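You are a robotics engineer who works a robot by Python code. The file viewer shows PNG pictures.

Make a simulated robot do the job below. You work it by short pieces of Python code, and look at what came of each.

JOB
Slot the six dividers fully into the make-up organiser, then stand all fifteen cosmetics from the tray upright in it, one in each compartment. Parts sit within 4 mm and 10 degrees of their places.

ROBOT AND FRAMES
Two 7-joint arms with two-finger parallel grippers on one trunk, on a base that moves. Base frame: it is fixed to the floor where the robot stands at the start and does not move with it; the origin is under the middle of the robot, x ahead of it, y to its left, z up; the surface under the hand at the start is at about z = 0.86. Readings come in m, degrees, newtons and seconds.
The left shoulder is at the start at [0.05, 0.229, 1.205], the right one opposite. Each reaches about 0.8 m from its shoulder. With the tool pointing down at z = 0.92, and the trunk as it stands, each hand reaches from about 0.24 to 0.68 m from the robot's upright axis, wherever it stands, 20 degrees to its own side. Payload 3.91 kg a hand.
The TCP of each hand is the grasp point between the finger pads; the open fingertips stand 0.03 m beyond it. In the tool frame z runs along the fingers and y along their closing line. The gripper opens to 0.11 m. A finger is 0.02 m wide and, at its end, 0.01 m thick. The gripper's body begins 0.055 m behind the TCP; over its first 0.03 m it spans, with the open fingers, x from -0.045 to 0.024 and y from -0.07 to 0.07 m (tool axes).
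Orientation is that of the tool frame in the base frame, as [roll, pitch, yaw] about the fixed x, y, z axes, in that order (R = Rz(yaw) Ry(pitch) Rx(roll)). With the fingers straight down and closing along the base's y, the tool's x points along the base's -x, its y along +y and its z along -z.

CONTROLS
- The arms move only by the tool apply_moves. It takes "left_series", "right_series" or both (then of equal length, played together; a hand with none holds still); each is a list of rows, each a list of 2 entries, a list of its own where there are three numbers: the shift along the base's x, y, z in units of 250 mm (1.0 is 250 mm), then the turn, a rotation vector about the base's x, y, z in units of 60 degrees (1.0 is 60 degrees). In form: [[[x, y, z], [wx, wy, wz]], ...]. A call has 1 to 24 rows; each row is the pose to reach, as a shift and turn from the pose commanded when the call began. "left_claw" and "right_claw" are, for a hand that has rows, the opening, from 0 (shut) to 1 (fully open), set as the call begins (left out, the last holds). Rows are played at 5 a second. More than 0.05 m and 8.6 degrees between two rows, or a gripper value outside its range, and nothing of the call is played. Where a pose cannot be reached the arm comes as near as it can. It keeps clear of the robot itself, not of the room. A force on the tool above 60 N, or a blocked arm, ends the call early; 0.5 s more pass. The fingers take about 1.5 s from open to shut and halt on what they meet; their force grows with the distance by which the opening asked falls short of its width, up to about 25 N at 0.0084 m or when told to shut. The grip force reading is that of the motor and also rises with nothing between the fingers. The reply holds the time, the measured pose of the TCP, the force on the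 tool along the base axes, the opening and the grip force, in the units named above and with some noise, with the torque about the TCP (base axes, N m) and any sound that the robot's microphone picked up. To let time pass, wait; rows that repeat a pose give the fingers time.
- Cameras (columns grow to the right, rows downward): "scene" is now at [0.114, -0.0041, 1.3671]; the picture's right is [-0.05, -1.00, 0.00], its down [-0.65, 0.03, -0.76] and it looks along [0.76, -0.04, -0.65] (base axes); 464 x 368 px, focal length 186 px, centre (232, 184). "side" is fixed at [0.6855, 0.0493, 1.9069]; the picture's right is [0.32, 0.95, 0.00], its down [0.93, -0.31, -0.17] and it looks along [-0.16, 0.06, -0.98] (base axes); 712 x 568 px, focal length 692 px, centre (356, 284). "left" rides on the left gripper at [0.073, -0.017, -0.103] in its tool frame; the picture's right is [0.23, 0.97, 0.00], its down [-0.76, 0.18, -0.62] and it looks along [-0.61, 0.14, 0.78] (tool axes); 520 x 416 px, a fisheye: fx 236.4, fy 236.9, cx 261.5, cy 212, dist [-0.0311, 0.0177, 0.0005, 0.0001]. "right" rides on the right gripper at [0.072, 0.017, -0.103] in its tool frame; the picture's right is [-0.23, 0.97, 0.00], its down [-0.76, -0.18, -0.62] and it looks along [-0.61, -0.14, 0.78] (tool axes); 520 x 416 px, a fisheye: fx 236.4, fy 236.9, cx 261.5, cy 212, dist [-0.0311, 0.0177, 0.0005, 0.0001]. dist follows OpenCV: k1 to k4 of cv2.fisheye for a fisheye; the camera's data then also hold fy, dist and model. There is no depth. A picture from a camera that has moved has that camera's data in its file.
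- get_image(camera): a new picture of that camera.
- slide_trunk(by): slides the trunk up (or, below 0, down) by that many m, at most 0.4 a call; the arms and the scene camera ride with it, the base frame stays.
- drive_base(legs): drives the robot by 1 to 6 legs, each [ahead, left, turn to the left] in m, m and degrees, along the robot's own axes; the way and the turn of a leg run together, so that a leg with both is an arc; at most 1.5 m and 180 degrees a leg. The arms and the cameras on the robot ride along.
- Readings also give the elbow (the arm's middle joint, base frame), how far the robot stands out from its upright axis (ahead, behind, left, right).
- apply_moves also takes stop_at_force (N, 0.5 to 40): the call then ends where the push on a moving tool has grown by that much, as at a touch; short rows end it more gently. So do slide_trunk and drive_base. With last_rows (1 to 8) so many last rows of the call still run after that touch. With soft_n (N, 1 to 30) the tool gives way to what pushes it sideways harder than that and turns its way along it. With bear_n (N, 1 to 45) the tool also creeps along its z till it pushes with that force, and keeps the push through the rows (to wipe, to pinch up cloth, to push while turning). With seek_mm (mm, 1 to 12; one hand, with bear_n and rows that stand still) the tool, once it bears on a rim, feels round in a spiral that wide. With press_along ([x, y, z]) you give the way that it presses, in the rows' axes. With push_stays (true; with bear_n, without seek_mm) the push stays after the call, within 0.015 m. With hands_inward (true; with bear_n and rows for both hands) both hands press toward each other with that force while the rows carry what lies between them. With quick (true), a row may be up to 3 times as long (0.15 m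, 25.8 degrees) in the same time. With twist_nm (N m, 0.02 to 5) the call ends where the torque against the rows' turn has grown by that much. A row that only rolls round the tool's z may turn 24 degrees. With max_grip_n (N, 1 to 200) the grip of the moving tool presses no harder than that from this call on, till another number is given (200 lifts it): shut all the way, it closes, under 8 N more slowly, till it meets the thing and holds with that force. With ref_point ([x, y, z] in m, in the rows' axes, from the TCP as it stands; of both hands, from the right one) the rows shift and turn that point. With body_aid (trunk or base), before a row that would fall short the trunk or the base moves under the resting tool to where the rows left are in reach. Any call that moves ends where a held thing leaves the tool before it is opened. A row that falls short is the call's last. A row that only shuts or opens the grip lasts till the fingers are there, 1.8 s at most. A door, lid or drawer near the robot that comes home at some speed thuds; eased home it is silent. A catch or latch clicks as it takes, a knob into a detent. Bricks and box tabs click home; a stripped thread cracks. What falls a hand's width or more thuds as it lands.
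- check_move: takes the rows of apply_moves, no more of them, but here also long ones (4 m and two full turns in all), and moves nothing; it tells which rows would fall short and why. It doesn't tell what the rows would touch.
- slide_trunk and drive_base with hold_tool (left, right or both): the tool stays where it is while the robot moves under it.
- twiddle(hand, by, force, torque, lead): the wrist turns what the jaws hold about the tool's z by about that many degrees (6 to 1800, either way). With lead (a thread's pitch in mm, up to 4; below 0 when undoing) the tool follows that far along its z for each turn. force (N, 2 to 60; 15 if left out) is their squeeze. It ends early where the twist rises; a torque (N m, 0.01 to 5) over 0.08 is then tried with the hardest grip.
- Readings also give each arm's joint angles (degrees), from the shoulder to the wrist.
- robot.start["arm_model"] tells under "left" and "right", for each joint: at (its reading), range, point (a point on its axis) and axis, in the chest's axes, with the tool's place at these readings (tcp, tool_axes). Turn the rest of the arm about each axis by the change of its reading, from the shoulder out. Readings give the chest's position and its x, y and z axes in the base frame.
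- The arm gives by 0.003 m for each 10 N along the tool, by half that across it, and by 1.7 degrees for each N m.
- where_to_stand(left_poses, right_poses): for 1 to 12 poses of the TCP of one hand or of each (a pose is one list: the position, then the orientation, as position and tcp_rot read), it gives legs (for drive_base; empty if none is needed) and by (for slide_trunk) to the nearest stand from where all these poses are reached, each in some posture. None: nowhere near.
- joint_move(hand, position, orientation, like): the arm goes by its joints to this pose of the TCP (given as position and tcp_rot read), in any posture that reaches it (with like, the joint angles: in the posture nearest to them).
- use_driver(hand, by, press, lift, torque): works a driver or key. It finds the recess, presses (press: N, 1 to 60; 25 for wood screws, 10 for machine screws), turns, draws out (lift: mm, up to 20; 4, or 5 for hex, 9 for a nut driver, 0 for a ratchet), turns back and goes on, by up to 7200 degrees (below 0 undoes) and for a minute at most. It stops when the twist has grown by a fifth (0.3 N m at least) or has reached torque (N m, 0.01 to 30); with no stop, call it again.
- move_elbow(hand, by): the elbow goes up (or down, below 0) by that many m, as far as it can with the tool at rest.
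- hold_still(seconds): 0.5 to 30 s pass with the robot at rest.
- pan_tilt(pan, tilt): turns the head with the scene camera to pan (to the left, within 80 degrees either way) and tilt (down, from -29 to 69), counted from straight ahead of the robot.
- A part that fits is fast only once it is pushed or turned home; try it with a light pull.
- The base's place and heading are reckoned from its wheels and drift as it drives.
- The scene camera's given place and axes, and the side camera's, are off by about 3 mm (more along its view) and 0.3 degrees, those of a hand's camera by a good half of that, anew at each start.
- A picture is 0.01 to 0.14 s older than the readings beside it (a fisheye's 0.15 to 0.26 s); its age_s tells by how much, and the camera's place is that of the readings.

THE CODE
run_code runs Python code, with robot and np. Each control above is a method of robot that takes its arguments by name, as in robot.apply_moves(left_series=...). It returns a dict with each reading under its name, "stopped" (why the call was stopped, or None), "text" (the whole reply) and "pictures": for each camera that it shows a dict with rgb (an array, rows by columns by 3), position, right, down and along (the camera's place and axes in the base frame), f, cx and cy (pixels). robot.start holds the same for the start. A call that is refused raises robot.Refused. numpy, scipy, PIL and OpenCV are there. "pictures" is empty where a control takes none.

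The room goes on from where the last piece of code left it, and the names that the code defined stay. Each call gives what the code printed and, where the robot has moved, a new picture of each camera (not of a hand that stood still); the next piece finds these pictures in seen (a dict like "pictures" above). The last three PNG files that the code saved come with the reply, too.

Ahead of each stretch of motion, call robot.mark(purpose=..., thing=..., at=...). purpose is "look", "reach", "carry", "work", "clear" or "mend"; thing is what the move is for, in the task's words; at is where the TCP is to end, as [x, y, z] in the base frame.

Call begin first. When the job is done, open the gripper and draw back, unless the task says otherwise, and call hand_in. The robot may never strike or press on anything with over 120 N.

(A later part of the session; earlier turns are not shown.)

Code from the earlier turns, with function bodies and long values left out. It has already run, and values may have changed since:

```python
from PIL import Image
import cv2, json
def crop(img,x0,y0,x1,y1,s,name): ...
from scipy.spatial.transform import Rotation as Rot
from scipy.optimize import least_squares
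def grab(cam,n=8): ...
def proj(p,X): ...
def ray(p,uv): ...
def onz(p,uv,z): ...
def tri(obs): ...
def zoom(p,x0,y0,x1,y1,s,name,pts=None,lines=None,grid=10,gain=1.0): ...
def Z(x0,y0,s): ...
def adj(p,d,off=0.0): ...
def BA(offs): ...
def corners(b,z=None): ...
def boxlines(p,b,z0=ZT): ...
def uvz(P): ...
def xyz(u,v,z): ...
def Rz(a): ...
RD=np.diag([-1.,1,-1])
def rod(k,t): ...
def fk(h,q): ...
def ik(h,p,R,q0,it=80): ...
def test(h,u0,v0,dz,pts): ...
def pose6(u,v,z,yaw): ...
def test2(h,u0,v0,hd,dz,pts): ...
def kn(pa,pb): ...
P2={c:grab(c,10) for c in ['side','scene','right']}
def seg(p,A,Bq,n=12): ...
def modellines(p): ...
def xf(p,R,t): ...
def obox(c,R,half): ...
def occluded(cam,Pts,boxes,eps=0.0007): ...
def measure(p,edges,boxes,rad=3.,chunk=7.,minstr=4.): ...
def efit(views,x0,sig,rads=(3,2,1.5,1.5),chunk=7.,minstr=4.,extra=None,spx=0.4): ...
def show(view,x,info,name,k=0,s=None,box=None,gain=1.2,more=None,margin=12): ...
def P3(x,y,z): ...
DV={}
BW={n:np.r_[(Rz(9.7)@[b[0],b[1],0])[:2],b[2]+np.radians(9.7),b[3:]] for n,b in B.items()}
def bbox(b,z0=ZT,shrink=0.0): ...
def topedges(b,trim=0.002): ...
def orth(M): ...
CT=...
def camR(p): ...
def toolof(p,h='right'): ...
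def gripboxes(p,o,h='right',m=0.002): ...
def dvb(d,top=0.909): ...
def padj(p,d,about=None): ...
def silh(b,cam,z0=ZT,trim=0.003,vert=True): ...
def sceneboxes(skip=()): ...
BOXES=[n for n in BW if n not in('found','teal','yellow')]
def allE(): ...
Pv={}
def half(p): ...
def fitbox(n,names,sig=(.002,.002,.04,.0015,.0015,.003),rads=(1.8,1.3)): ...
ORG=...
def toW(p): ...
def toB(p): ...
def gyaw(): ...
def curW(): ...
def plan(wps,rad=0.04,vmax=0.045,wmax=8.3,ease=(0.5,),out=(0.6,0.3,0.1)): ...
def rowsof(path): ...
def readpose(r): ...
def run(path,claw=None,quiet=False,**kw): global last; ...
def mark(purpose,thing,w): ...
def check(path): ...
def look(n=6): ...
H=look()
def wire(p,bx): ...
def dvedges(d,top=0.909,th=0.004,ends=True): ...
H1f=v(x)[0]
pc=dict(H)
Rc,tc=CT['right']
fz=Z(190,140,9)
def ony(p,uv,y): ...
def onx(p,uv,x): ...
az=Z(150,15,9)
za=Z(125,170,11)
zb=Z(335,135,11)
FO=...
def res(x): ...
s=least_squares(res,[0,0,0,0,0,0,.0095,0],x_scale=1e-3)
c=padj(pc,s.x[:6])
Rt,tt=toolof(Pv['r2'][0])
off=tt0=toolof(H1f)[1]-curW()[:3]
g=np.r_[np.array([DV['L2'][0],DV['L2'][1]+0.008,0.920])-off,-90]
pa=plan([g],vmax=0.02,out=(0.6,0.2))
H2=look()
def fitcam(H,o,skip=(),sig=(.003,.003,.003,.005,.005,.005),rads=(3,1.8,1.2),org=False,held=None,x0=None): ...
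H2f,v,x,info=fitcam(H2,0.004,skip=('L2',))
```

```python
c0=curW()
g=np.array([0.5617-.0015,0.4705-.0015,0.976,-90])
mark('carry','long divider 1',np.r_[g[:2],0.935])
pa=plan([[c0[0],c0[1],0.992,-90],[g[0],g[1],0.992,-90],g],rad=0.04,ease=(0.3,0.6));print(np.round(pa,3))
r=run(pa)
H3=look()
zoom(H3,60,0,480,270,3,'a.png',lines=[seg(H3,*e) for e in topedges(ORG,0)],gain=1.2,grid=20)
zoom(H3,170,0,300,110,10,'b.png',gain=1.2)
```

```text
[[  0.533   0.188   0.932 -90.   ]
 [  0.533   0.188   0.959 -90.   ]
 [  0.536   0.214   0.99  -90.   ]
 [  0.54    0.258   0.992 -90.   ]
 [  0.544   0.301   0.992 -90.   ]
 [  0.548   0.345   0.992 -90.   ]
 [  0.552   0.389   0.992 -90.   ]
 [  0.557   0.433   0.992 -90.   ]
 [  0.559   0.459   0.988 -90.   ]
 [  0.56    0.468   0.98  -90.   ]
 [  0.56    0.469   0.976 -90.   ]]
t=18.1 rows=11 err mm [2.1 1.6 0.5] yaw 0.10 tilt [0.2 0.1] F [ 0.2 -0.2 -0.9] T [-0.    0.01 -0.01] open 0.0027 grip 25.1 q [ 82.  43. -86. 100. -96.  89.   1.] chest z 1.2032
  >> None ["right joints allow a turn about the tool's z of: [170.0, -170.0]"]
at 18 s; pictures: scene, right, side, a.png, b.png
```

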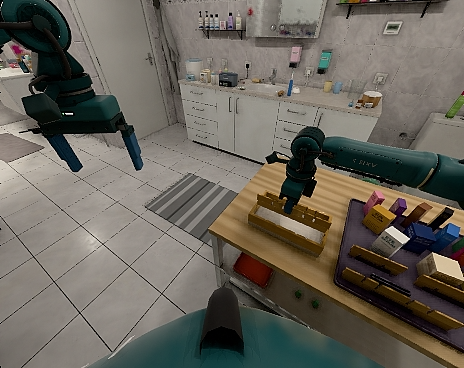

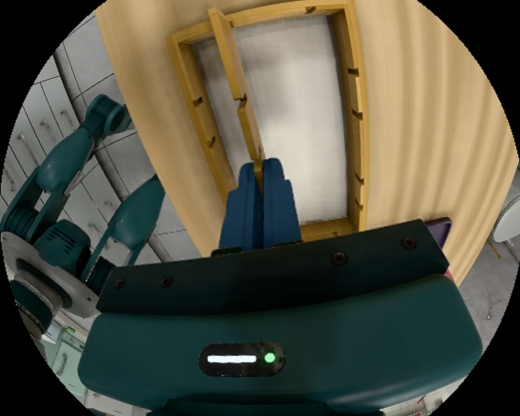

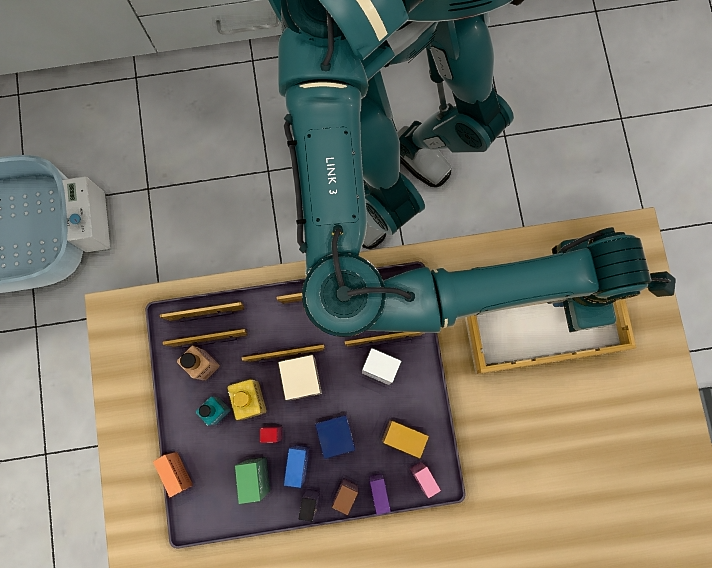

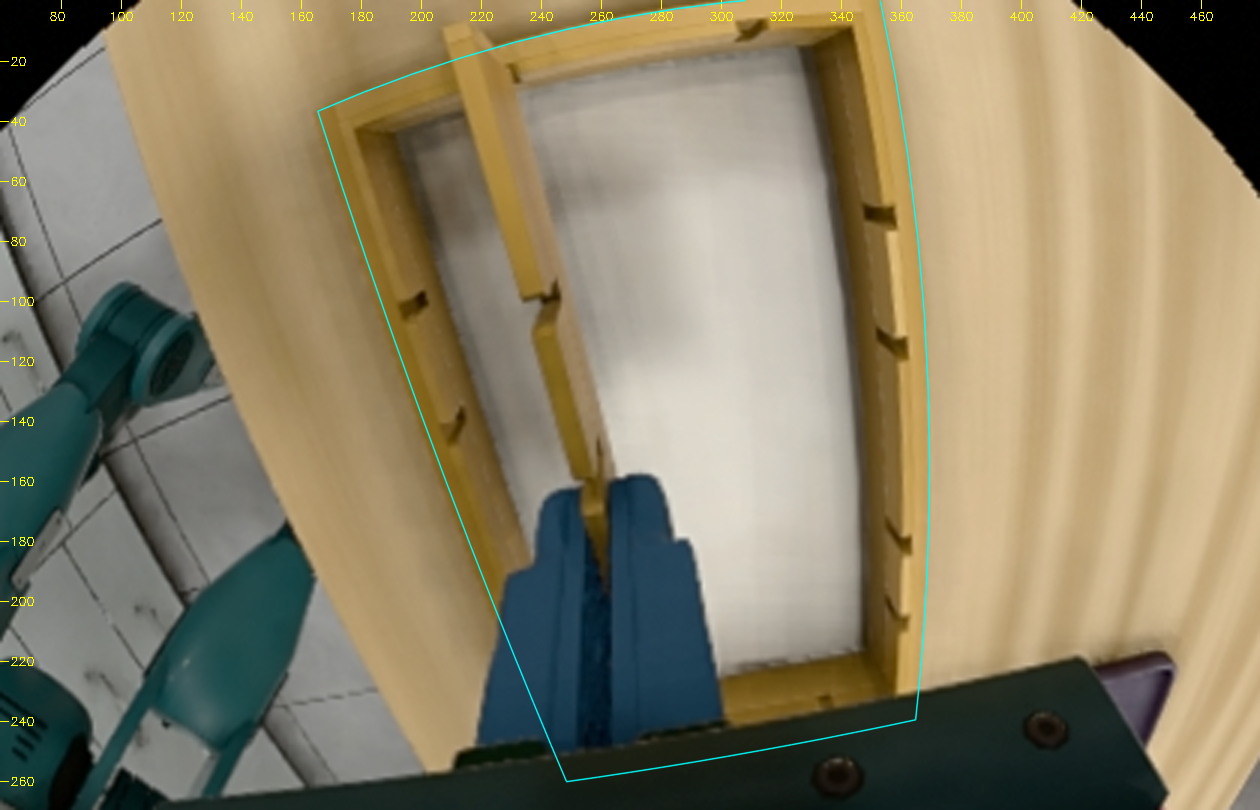

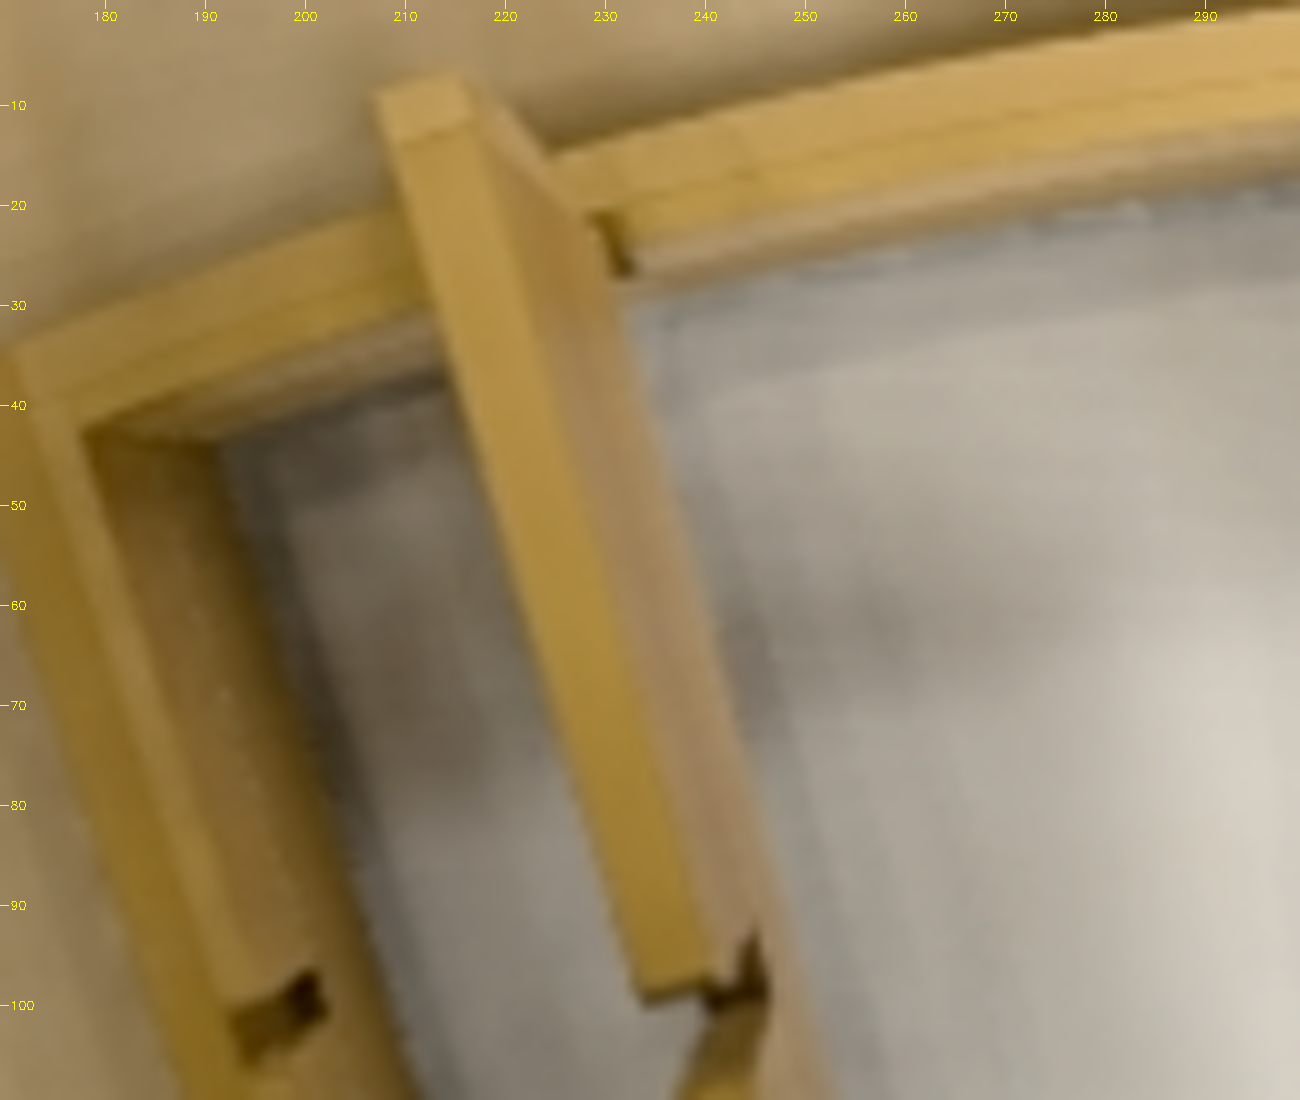

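```python
OG=dict(inx=0.1140,iny=0.2105,floor=0.879)
def opt(x,y,z,O=None):
    O=ORG if O is None else O
    return Rz(np.degrees(O[2]))@P3(x,y,0)+P3(O[0],O[1],z)
SLY=[-0.0654,-0.0362,0.0234,0.0575];SLX=[-0.0208,0.0338]
def orgedges(inx,iny,floor,O=None,outer=True,fl=True):
    O=ORG if O is None else O
    E=topedges(O,0.003) if outer else [];z=O[5]
    for s in(-1,1):
        ys=[-iny/2]+SLY+[iny/2]
        for a,b in zip(ys[:-1],ys[1:]): E.append((opt(s*inx/2,a+.005,z,O),opt(s*inx/2,b-.005,z,O)))
        xs=[-inx/2]+SLX+[inx/2]
        for a,b in zip(xs[:-1],xs[1:]): E.append((opt(a+.005,s*iny/2,z,O),opt(b-.005,s*iny/2,z,O)))
        if fl:
            E.append((opt(s*inx/2,-iny/2+.004,floor,O),opt(s*inx/2,iny/2-.004,floor,O)))
            E.append((opt(-inx/2+.004,s*iny/2,floor,O),opt(inx/2-.004,s*iny/2,floor,O)))
    return E
def orgboxes(O=None,sh=0.0008):
    O=ORG if O is None else O
    R=Rz(np.degrees(O[2]));zc=(O[5]+.86)/2;hz=(O[5]-.86)/2-sh;Ls=[]
    for s in(-1,1):
        Ls.append(obox(opt(s*(O[3]+OG['inx'])/4,0,zc,O),R,[(O[3]-OG['inx'])/4-sh,O[4]/2-sh,hz]))
        Ls.append(obox(opt(0,s*(O[4]+OG['iny'])/4,zc,O),R,[O[3]/2-sh,(O[4]-OG['iny'])/4-sh,hz]))
    return Ls
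def heldbox(c,lo,hi):
    Rt,t=toolof(c);lo=np.array(lo);hi=np.array(hi);return obox(t+Rt@((lo+hi)/2),Rt,(hi-lo)/2)
def v(x):
    c=padj(H3,x);return c,orgedges(*x[6:9]),orgboxes()+gripboxes(c,.004)+[heldbox(c,[-.12,-.004,.009],[.104,.004,.06])]
x,info=efit([v],[0,0,0,0,0,0,.114,.2105,.879],[.003,.003,.0015,.003,.003,.005,.002,.002,.004],rads=(3,2,1.3,1.2),chunk=6)
print(np.round(x[:3]*1e3,2),np.round(np.degrees(x[3:6]),2),x[6:],info['n'],info['rms'],np.round(info['sd']*1e3,2))
show(v,x,info,'a.png',box=(150,0,385,250))
H3f=v(x)[0];Rt,tt=toolof(H3f);print(tt,curW(),np.degrees(Rot.from_matrix(Rt@RD.T@Rz(90)).as_rotvec()))
def rect(p,x0,x1,y0,y1,z,name,res=0.0002,lines=None,gain=1.2,O=None):
    # top view in the organiser frame: columns = -y (robot's right), rows = -x (toward the robot)
    ys=np.arange(y1,y0,-res);xs=np.arange(x1,x0,-res);YY,XX=np.meshgrid(ys,xs);O=ORG if O is None else O
    Q=np.c_[XX.ravel(),YY.ravel(),np.zeros(XX.size)]@Rz(np.degrees(O[2])).T+P3(O[0],O[1],z)
    uv=proj(p,Q).astype(np.float32).reshape(*XX.shape,2)
    im=cv2.remap(p['rgb'],uv[...,0],uv[...,1],cv2.INTER_CUBIC)
    im=np.clip(255*(im/255.)**(1/gain),0,255).astype(np.uint8)
    T=lambda a:(int(round((y1-a[1])/res*16)),int(round((x1-a[0])/res*16)))
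    for Lq in lines or []:
        col=(0,255,255)
        if isinstance(Lq,tuple): Lq,col=Lq
        for a,b in zip(Lq[:-1],Lq[1:]): cv2.line(im,T(a),T(b),col,1,cv2.LINE_AA,4)
    for y in np.arange(np.ceil(y0*100),y1*100): X_=int((y1-y/100)/res);cv2.line(im,(X_,0),(X_,8),(255,0,0),1);cv2.putText(im,str(int(y*10)),(X_-10,20),0,.4,(255,0,0),1)
    for xx in np.arange(np.ceil(x0*100),x1*100): Y_=int((x1-xx/100)/res);cv2.line(im,(0,Y_),(8,Y_),(255,0,0),1);cv2.putText(im,str(int(xx*10)),(10,Y_+4),0,.4,(255,0,0),1)
    Image.fromarray(im).save(name)
gl=[[[-.065,y],[.065,y]] for y in SLY]+[[[xx,-.113],[xx,.113]] for xx in SLX]
rect(H3f,-.075,.075,-.12,.125,ORG[5],'b.png',res=0.00016,lines=gl)
```

```text
[ 0.81  0.4  -2.26] [-0.03  0.03  0.14] [0.11351445 0.21076774 0.87644061] 191 0.21414986972805553 [0.42 0.33 0.15 1.73 2.16 0.8  0.15 0.25 0.34]
[0.56201824 0.47093479 0.97566093] [  0.5602   0.469    0.976  -90.    ] [ 0.23001755 -0.09870696  0.15618306]
at 18 s; pictures: a.png, b.png
```

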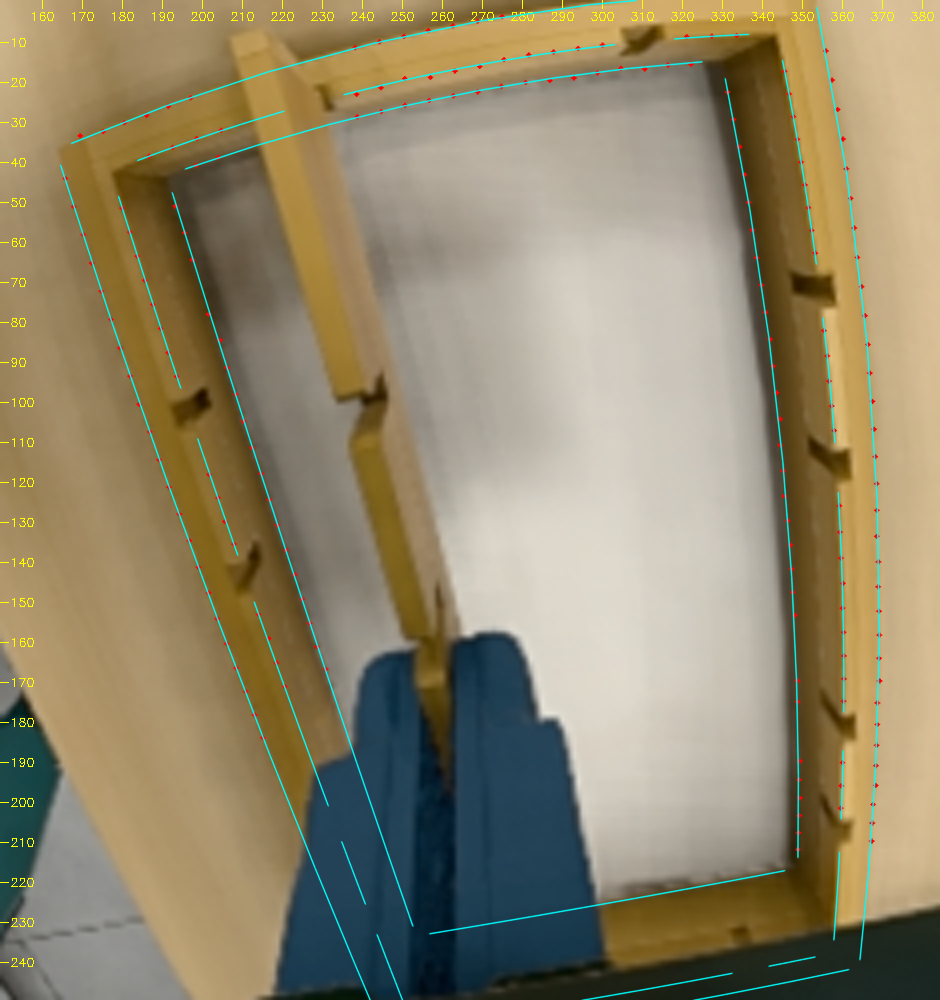

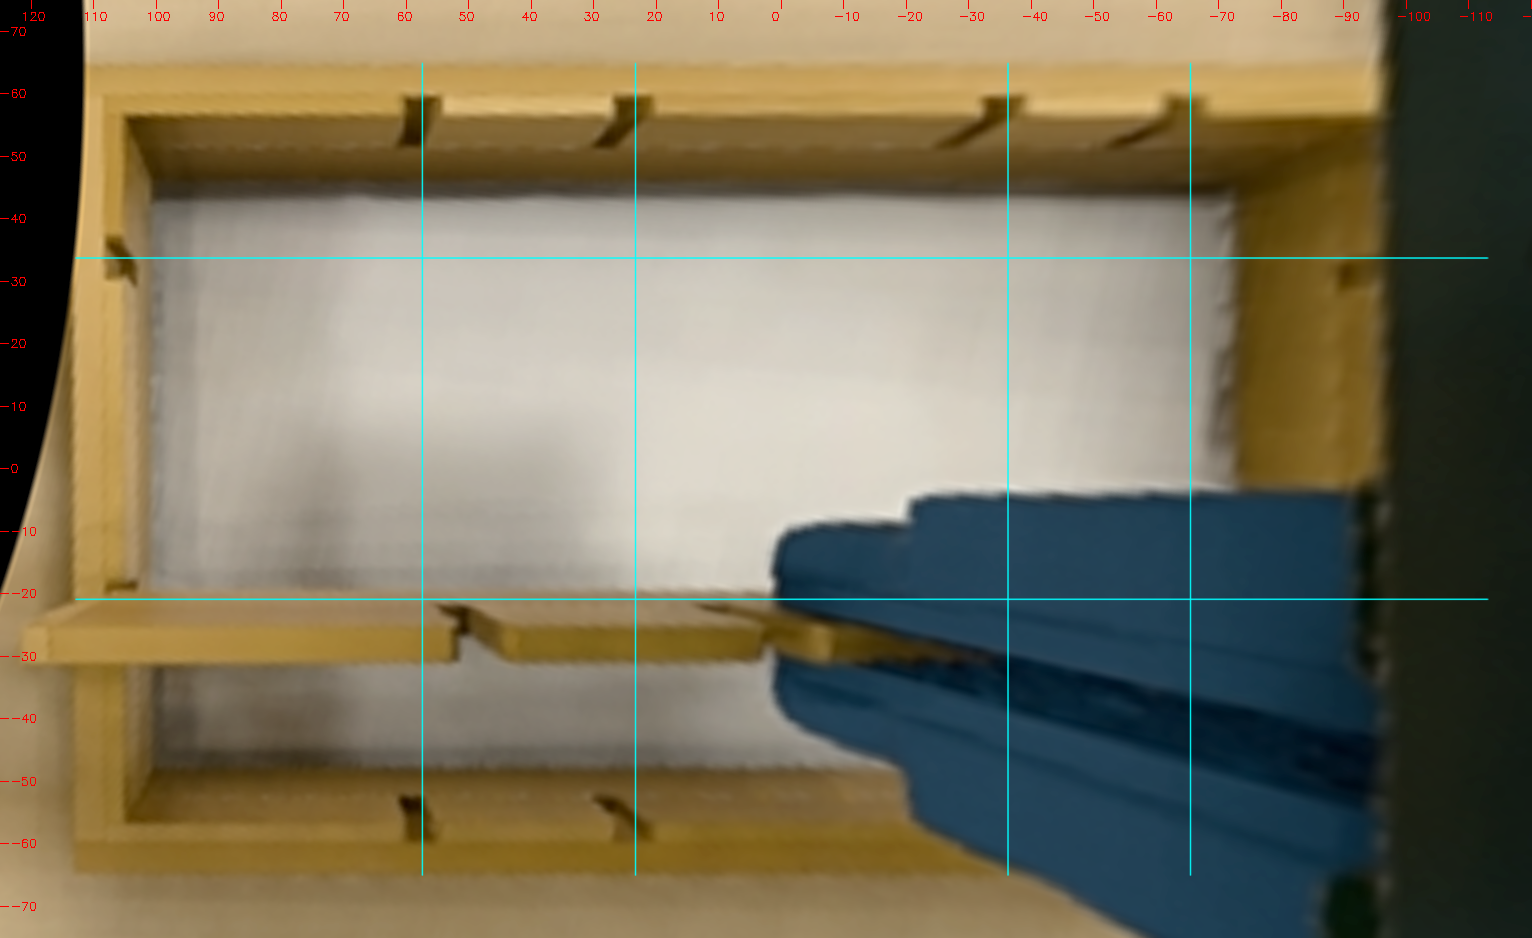

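```python
OG.update(inx=.1135,iny=.2107,floor=.8765)
SLY=[-0.0649,-0.0357,0.0235,0.0575]
ztop=toolof(H3f)[1][2]-0.0115
gl=[[[-.065,y],[.065,y]] for y in SLY]+[[[xx+s*.002,-.113],[xx+s*.002,.113]] for xx in SLX for s in(-1,1)]+[[[-.065,y],[.065,y]] for y in(.1053,.1082)]
rect(H3f,-.04,0.0,-.005,.118,ztop,'a.png',res=0.00008,lines=gl)
rect(H3f,-.04,0.0,-.005,.118,ztop-.045,'b.png',res=0.00008,lines=gl)
rect(H3f,-.035,0.065,.09,.12,ORG[5],'c.png',res=0.0001,lines=gl)
```

```text
at 18 s; pictures: a.png, b.png, c.png
```

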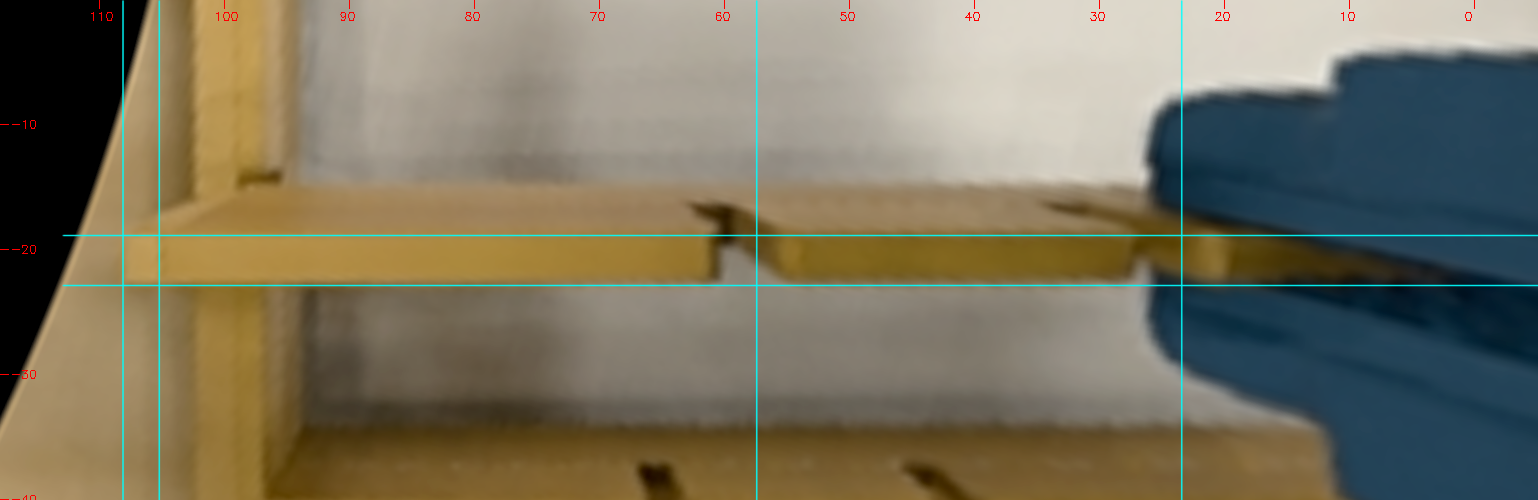

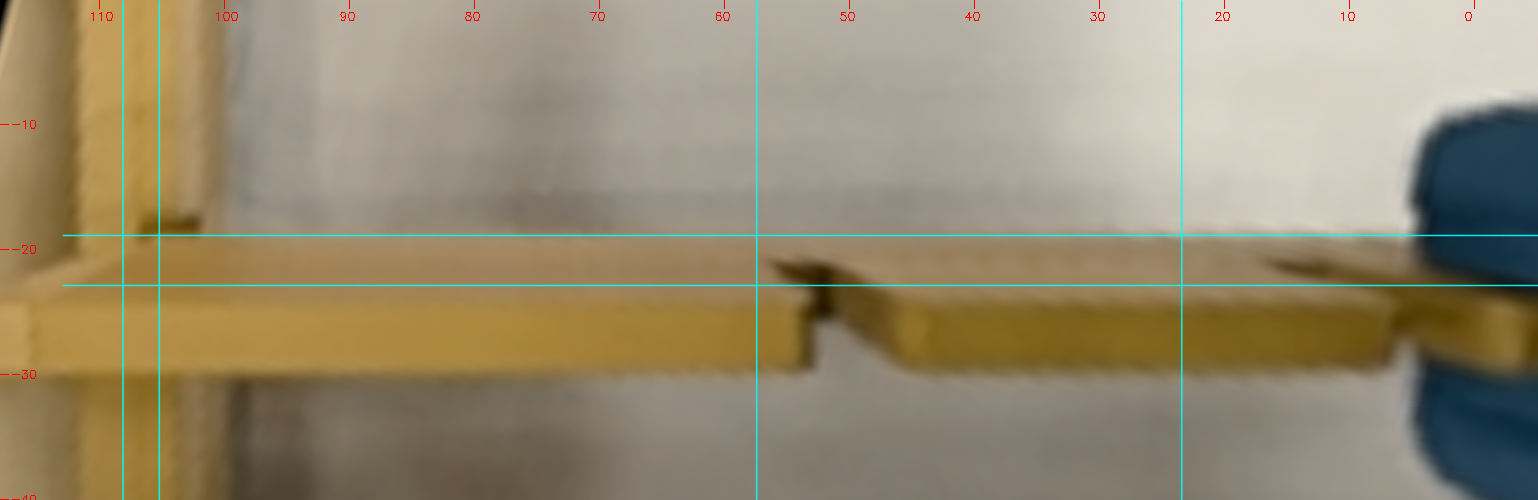

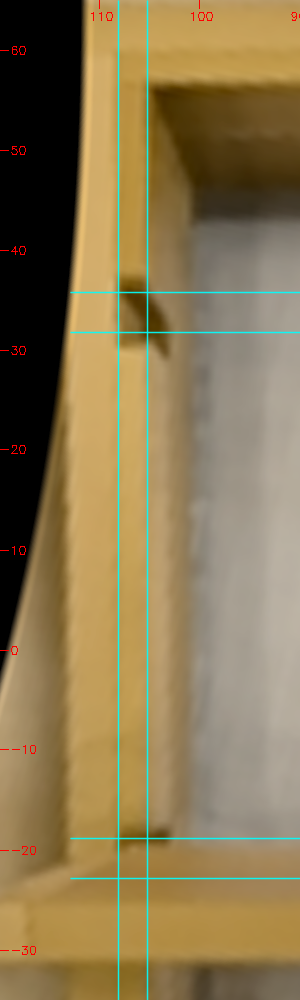

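```python
c0=curW()
g=c0+[-0.0002,-0.0001,-0.046,0]
mark('carry','long divider 1',g)
pa=np.array([c0+(g-c0)*[1,1,f,1] for f in np.linspace(0,1,10)[1:]])
r=run(pa,stop_at_force=8)
print(toW(r['right_position']),curW())
H4=look()
zoom(H4,100,0,440,270,4,'a.png',gain=1.2,grid=20)
```

```text
t=20.3 rows=9 err mm [-0.   1.8  2.5] yaw 0.10 tilt [0.2 0. ] F [ 0.1 -2.   6.9] T [-0.1   0.04  0.03] open 0.0027 grip 24.7 q [  78.   42.  -88.   98. -100.   85.    1.] chest z 1.2036
  >> None ["right joints allow a turn about the tool's z of: [170.0, -170.0]"]
[0.55999414 0.47067064 0.9325    ] [  0.56     0.4689   0.93   -90.    ]
at 20 s; pictures: scene, right, side, a.png
```

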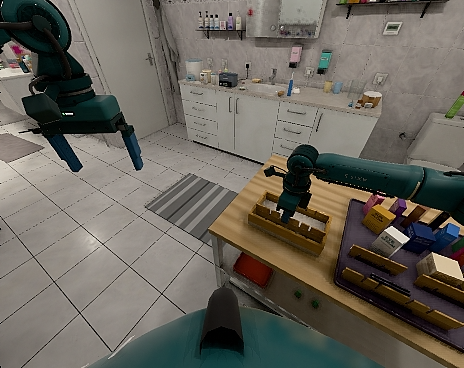

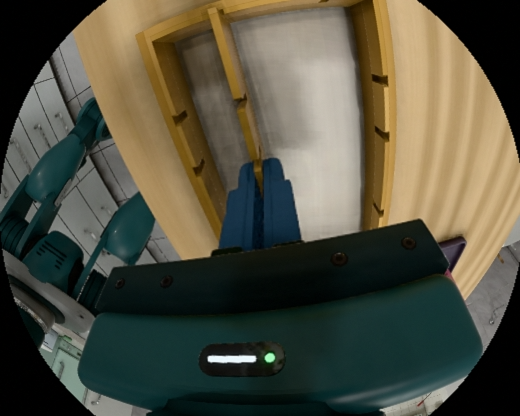

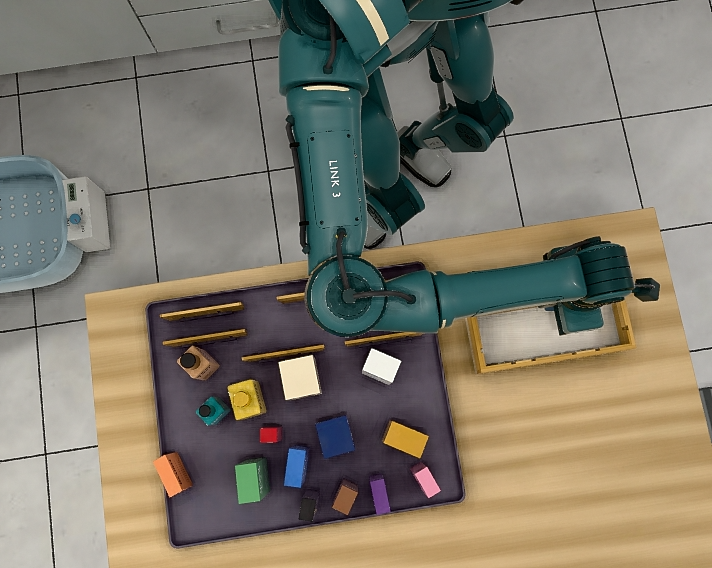

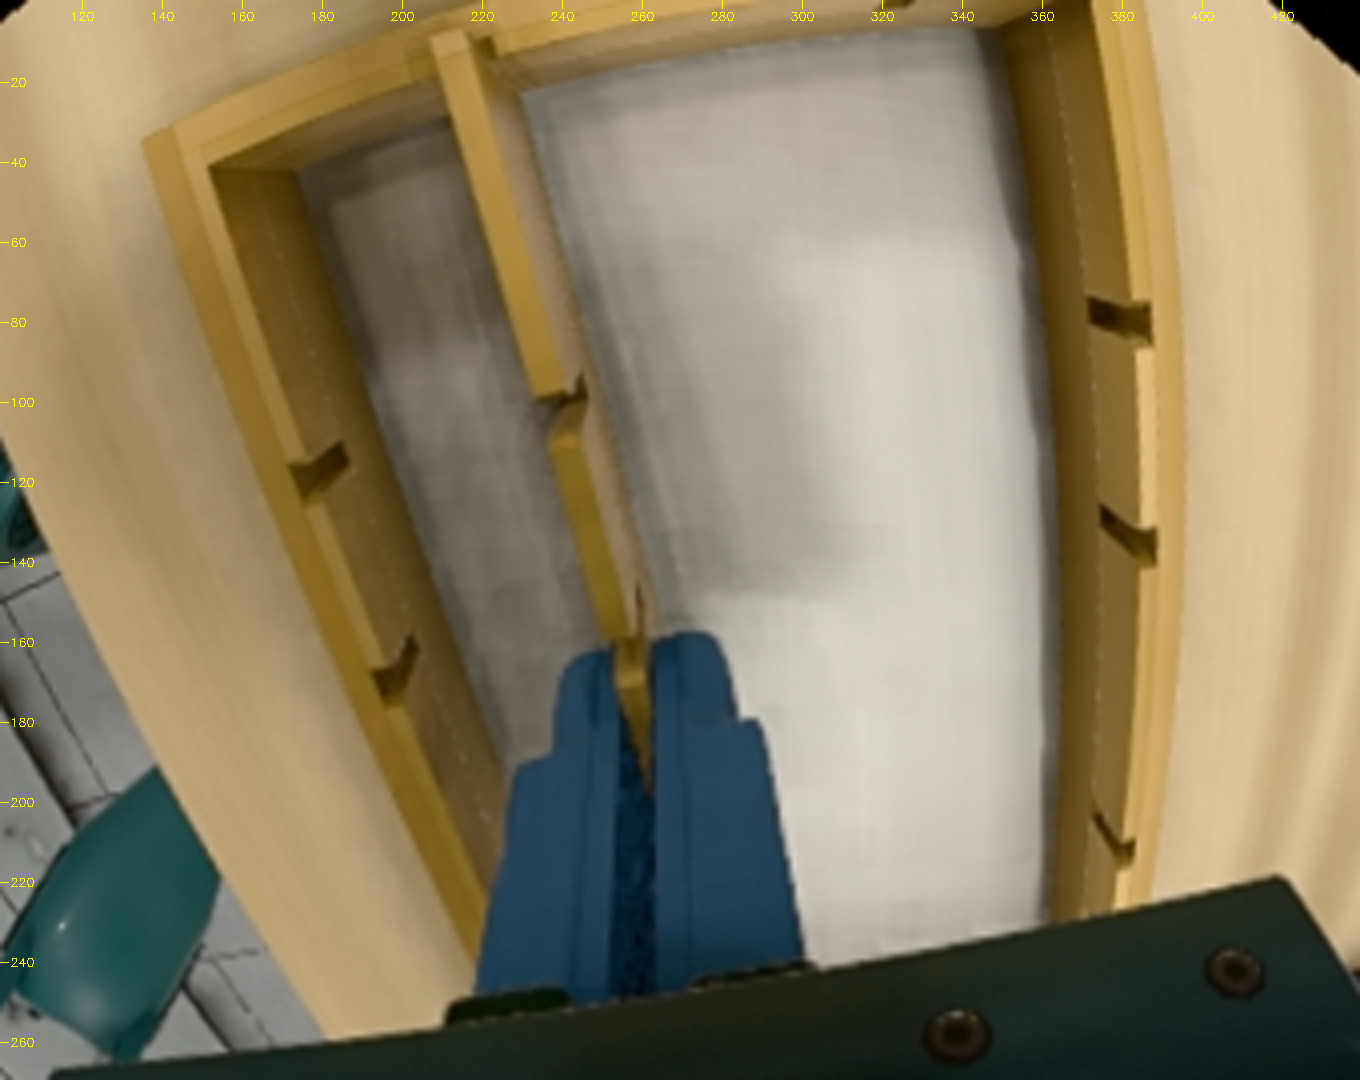

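```python
def fitorg(H,o,heldb=None,more=None,extraboxes=(),sig=(.003,.003,.002,.003,.003,.005),rads=(3,2,1.3,1.2),quiet=False):
    E=orgedges(OG['inx'],OG['iny'],OG['floor'],outer=False)
    # outer rim edges: only those that are a silhouette from this camera
    cl=Rz(-np.degrees(ORG[2]))@(H['position']-P3(ORG[0],ORG[1],0));hx,hy,z=ORG[3]/2,ORG[4]/2,ORG[5]
    for s in(-1,1):
        if s*cl[0]<hx: E.append((opt(s*hx,-hy+.004,z),opt(s*hx,hy-.004,z)))
        if s*cl[1]<hy: E.append((opt(-hx+.004,s*hy,z),opt(hx-.004,s*hy,z)))
    E+=list(more or []);OB=orgboxes()+list(extraboxes)
    def v(x):
        c=padj(H,x);return c,E,OB+gripboxes(c,o)+([heldbox(c,*heldb)] if heldb else [])
    x,info=efit([v],np.zeros(6),sig,rads=rads,chunk=6)
    c=v(x)[0];Rt,tt=toolof(c);w=curW()
    if not quiet: print('cam adj',np.round(x[:3]*1e3,1),np.round(np.degrees(x[3:]),2),'n',info['n'],'rms %.2f'%info['rms'],'| tcp',np.round(tt,4),'tcp-cmd',np.round((tt-w[:3])*1e3,1),'rot',np.round(np.degrees(Rot.from_matrix(Rt@RD.T@Rz(-w[3])).as_rotvec()),2))
    return c,v,x,info
H4f,v,x,info=fitorg(H4,.004,([-.12,-.004,.009],[.104,.004,.06]))
show(v,x,info,'a.png',box=(120,0,420,260))
gl=[[[-.065,y],[.065,y]] for y in SLY]+[[[xx+s*.002,-.113],[xx+s*.002,.113]] for xx in SLX for s in(-1,1)]
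rect(H4f,-.075,.075,-.06,.12,ORG[5],'b.png',res=0.00013,lines=gl)
c0=curW()
goal=np.array([DV['L1'][0]-.001,DV['L1'][1]-0.0075-.001,0.962,-270])
pa=np.r_[[c0],plan([[c0[0],c0[1],0.985,-90],[goal[0]+.004,goal[1]+.02,0.995,-262],goal],rad=0.03,wmax=12)];print(np.round(pa,3));check(pa)
```

```text
cam adj [ 1.7 -0.8  0.6] [0.12 0.16 0.16] n 173 rms 0.39 | tcp [0.5638 0.4699 0.9372] tcp-cmd [3.8 1.  7.2] rot [ 0.38 -0.03  0.19]
[[ 5.60000e-01  4.69000e-01  9.30000e-01 -9.00000e+01]
 [ 5.60000e-01  4.69000e-01  9.52000e-01 -9.00000e+01]
 [ 5.57000e-01  4.56000e-01  9.82000e-01 -9.80440e+01]
 [ 5.53000e-01  4.38000e-01  9.86000e-01 -1.09557e+02]
 [ 5.49000e-01  4.19000e-01  9.87000e-01 -1.21070e+02]
 [ 5.45000e-01  4.01000e-01  9.87000e-01 -1.32583e+02]
 [ 5.41000e-01  3.83000e-01  9.88000e-01 -1.44095e+02]
 [ 5.36000e-01  3.64000e-01  9.89000e-01 -1.55608e+02]
 [ 5.32000e-01  3.46000e-01  9.89000e-01 -1.67121e+02]
 [ 5.28000e-01  3.28000e-01  9.90000e-01 -1.78634e+02]
 [ 5.24000e-01  3.09000e-01  9.91000e-01 -1.90147e+02]
 [ 5.20000e-01  2.91000e-01  9.91000e-01 -2.01659e+02]
 [ 5.16000e-01  2.73000e-01  9.92000e-01 -2.13172e+02]
 [ 5.12000e-01  2.54000e-01  9.93000e-01 -2.24685e+02]
 [ 5.08000e-01  2.36000e-01  9.93000e-01 -2.36198e+02]
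 [ 5.03000e-01  2.18000e-01  9.94000e-01 -2.47711e+02]
 [ 4.99000e-01  1.98000e-01  9.88000e-01 -2.59223e+02]
 [ 4.96000e-01  1.84000e-01  9.76000e-01 -2.66131e+02]
 [ 4.95000e-01  1.77000e-01  9.66000e-01 -2.69110e+02]
 [ 4.94000e-01  1.75000e-01  9.62000e-01 -2.70000e+02]]
every row is in reach
at 20 s; pictures: scene, side, a.png, b.png
```

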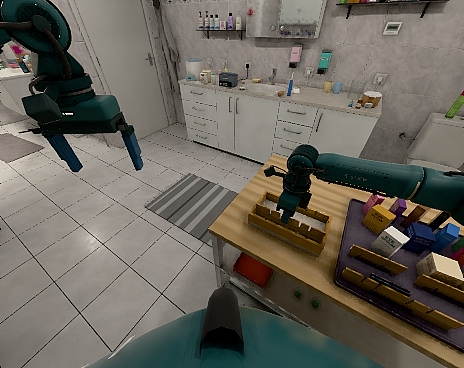

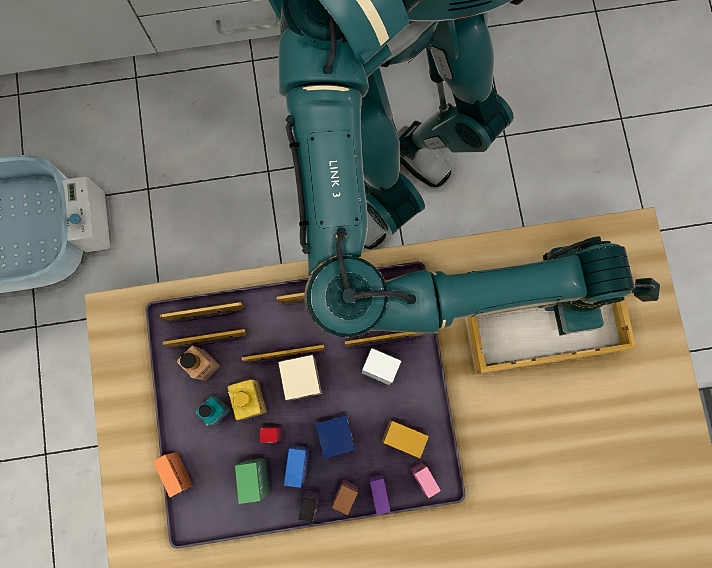

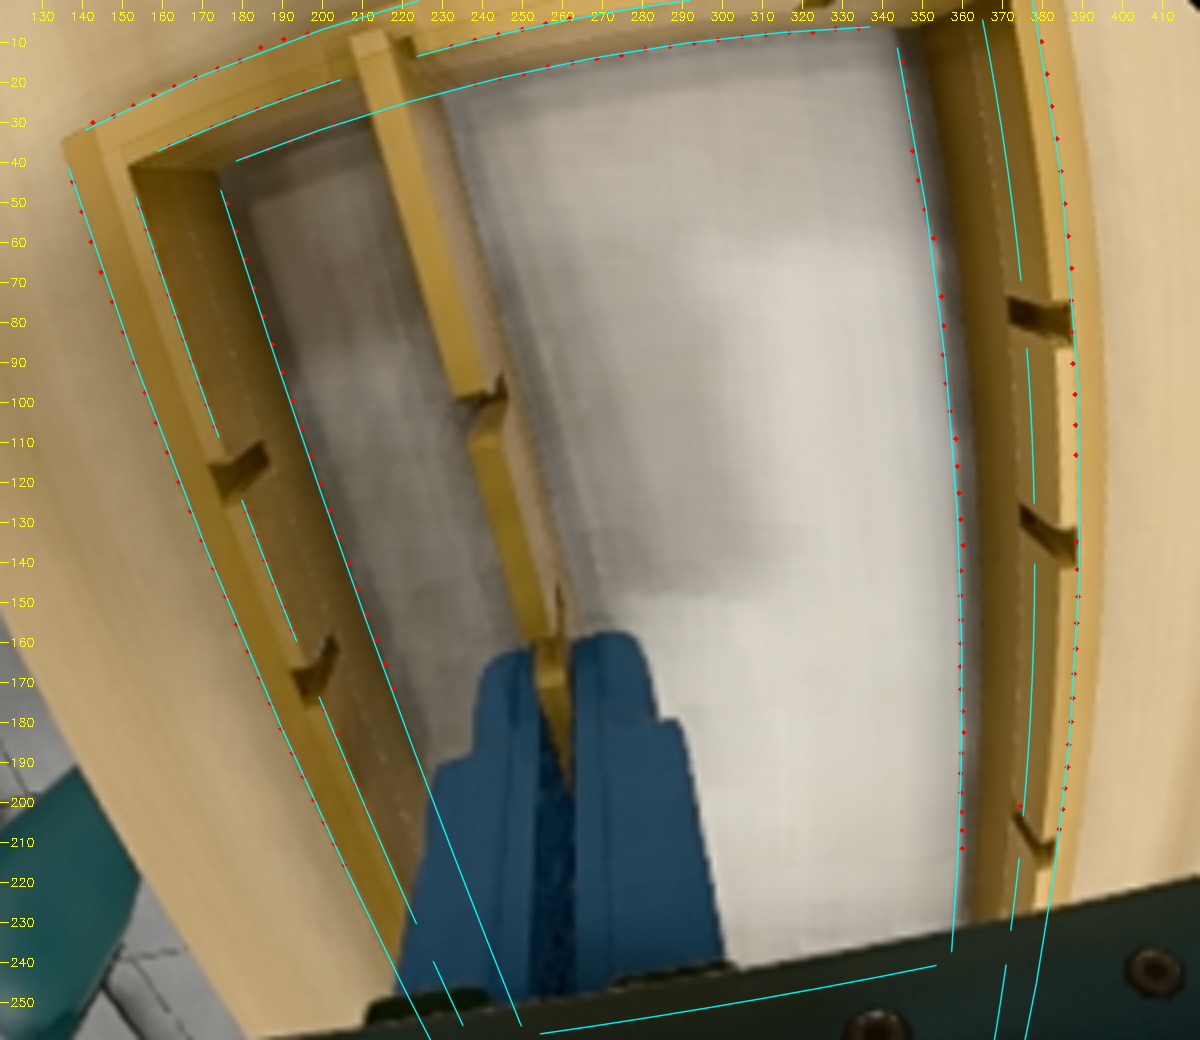

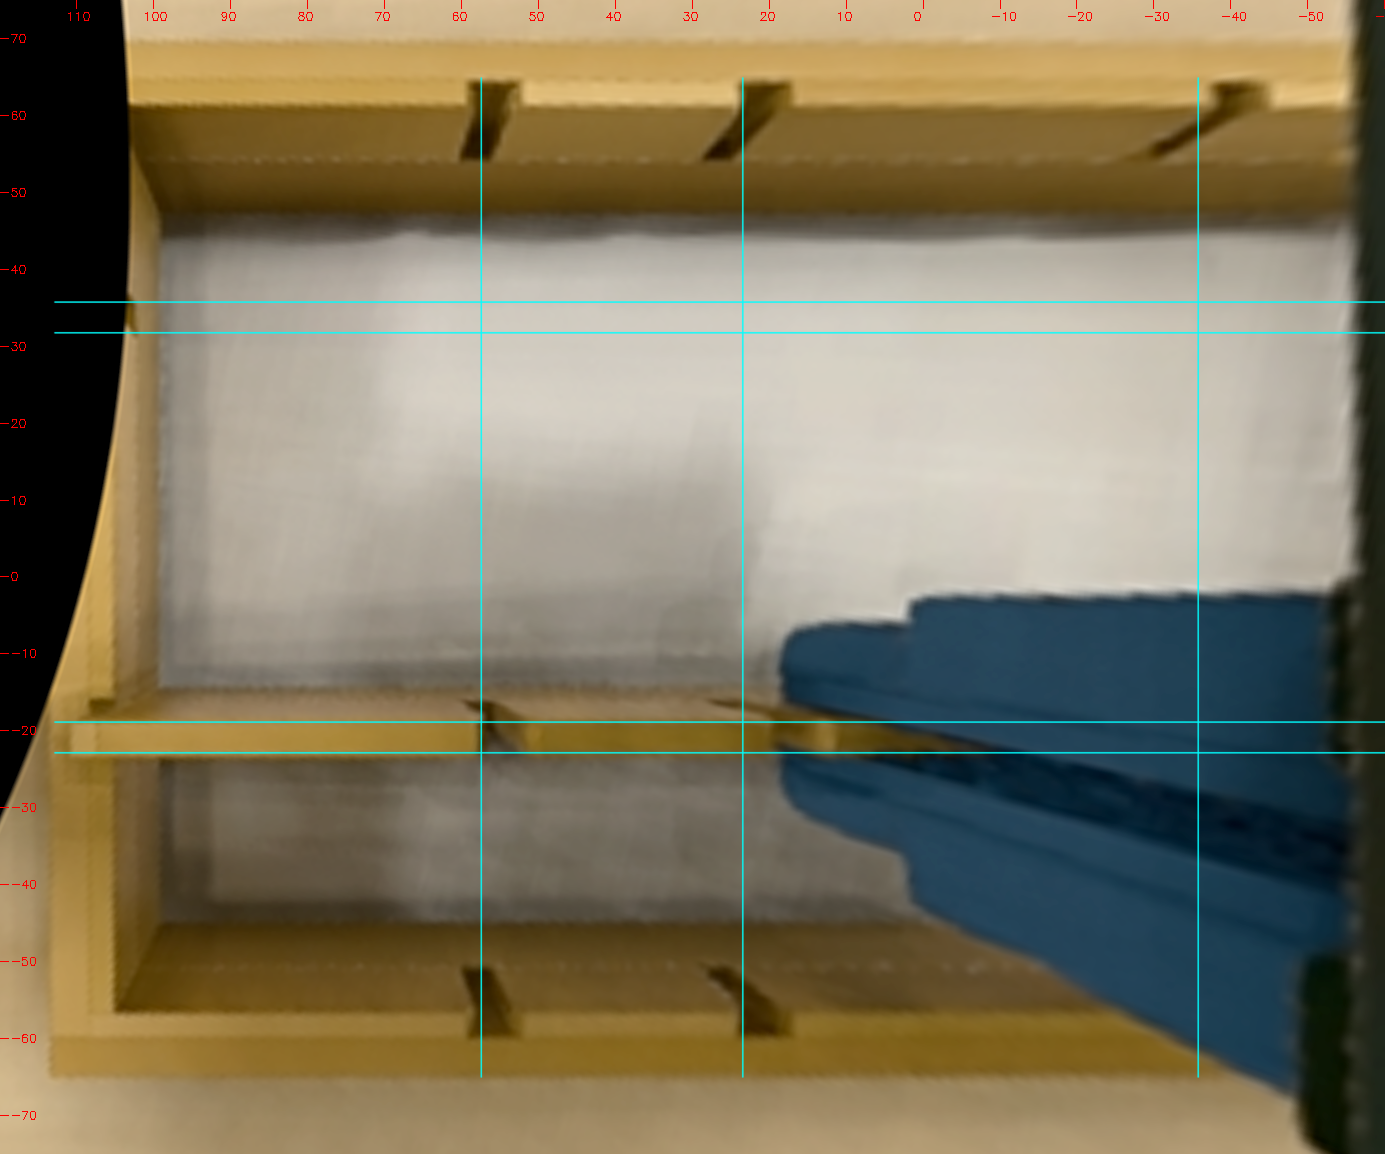

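```python
from scipy.ndimage import gaussian_filter
def coarse(H,E,boxes,span=(3,3,4),step=1.0,center=(0,0,0)):
    img=H['fl'];gx=np.stack([gaussian_filter(img[...,c],1.0,order=(0,1)) for c in range(3)],-1);gy=np.stack([gaussian_filter(img[...,c],1.0,order=(1,0)) for c in range(3)],-1)
    Pts=[];Tg=[]
    for e in E:
        n=max(2,int(np.linalg.norm(e[1]-e[0])/0.003));Pts+=list(e[0]+((np.arange(n)+.5)/n)[:,None]*(e[1]-e[0]));Tg+=[(e[1]-e[0])/np.linalg.norm(e[1]-e[0])]*n
    Pts=np.array(Pts);Tg=np.array(Tg);uv=proj(H,Pts)
    ok=~occluded(H['position'],Pts,boxes)&(uv[:,0]>5)&(uv[:,0]<515)&(uv[:,1]>5)&(uv[:,1]<410)&(np.hypot(uv[:,0]-260,uv[:,1]-208)<248)
    Pts=Pts[ok];Tg=Tg[ok];uv=uv[ok];t=proj(H,Pts+1e-4*Tg)-uv;t/=np.linalg.norm(t,axis=1)[:,None];nr=np.c_[-t[:,1],t[:,0]]
    best=[]
    ar=lambda s:np.arange(-s,s+.01,step)
    for dx in ar(span[0]):
        for dy in ar(span[1]):
            for dz in ar(span[2]):
                d=np.array([dx,dy,dz])*1e-3+center;q=proj(H,Pts-d);i=np.clip(np.round(q[:,1]).astype(int),0,415);j=np.clip(np.round(q[:,0]).astype(int),0,519)
                g=np.linalg.norm(gx[i,j]*nr[:,:1]+gy[i,j]*nr[:,1:],axis=1);best.append((np.sqrt(np.minimum(g,25)).mean(),d))
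    best.sort(key=lambda a:-a[0]);return best[0][1]
def slotedges():
    E=[];z=ORG[5];a=OG['inx']/2;b=OG['iny']/2
    for s in(-1,1):
        for y in SLY:
            for k in(-1,1): E.append((opt(s*a,y+k*.0033,z),opt(s*(a+.003),y+k*.0033,z)))
    return E
def fitorg(H,o,heldb=None,more=None,extraboxes=(),sig=(.003,.003,.003,.003,.003,.005),rads=(2,1.3,1.2),quiet=False,fl=True):
    E=orgedges(OG['inx'],OG['iny'],OG['floor'],outer=False,fl=fl)+slotedges()
    hx,hy,z=ORG[3]/2,ORG[4]/2,ORG[5]
    for s in(-1,1):
        E.append((opt(s*hx,-hy+.004,z),opt(s*hx,hy-.004,z)));E.append((opt(-hx+.004,s*hy,z),opt(hx-.004,s*hy,z)))
    E+=list(more or []);OB=orgboxes()+list(extraboxes)
    d=coarse(H,E,OB+gripboxes(H,o)+([heldbox(H,*heldb)] if heldb else []),center=np.array([0,0,-.002]))
    def v(x):
        c=padj(H,x);return c,E,OB+gripboxes(c,o)+([heldbox(c,*heldb)] if heldb else [])
    x,info=efit([v],np.r_[d,0,0,0],sig,rads=rads,chunk=6)
    c=v(x)[0];Rt,tt=toolof(c);w=curW()
    if not quiet: print('cam adj',np.round(x[:3]*1e3,1),np.round(np.degrees(x[3:]),2),'n',info['n'],'rms %.2f'%info['rms'],'| tcp',np.round(tt,4),'tcp-cmd',np.round((tt-w[:3])*1e3,1),'rot',np.round(np.degrees(Rot.from_matrix(Rt@RD.T@Rz(-w[3])).as_rotvec()),2))
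    return c,v,x,info
ORG[3]=0.1295;ORG[4]=0.2265
H4f,v,x,info=fitorg(H4,.004,([-.12,-.004,.009],[.104,.004,.06]))
show(v,x,info,'a.png',box=(120,0,420,260))
rect(H4f,-.075,.075,-.06,.12,ORG[5],'b.png',res=0.00013,lines=gl)
H3f,v,x,info=fitorg(H3,.004,([-.12,-.004,.009],[.104,.004,.06]))
```

```text
cam adj [-0.8  0.5 -4.5] [0.01 0.03 0.15] n 213 rms 0.17 | tcp [0.5615 0.471  0.9323] tcp-cmd [1.5 2.1 2.3] rot [ 0.28 -0.16  0.17]
cam adj [ 0.8  0.5 -2.5] [-0.07  0.01  0.1 ] n 205 rms 0.25 | tcp [0.562  0.471  0.9754] tcp-cmd [ 2.   2.1 45.4] rot [ 0.2  -0.11  0.12]
at 20 s; pictures: a.png, b.png
```

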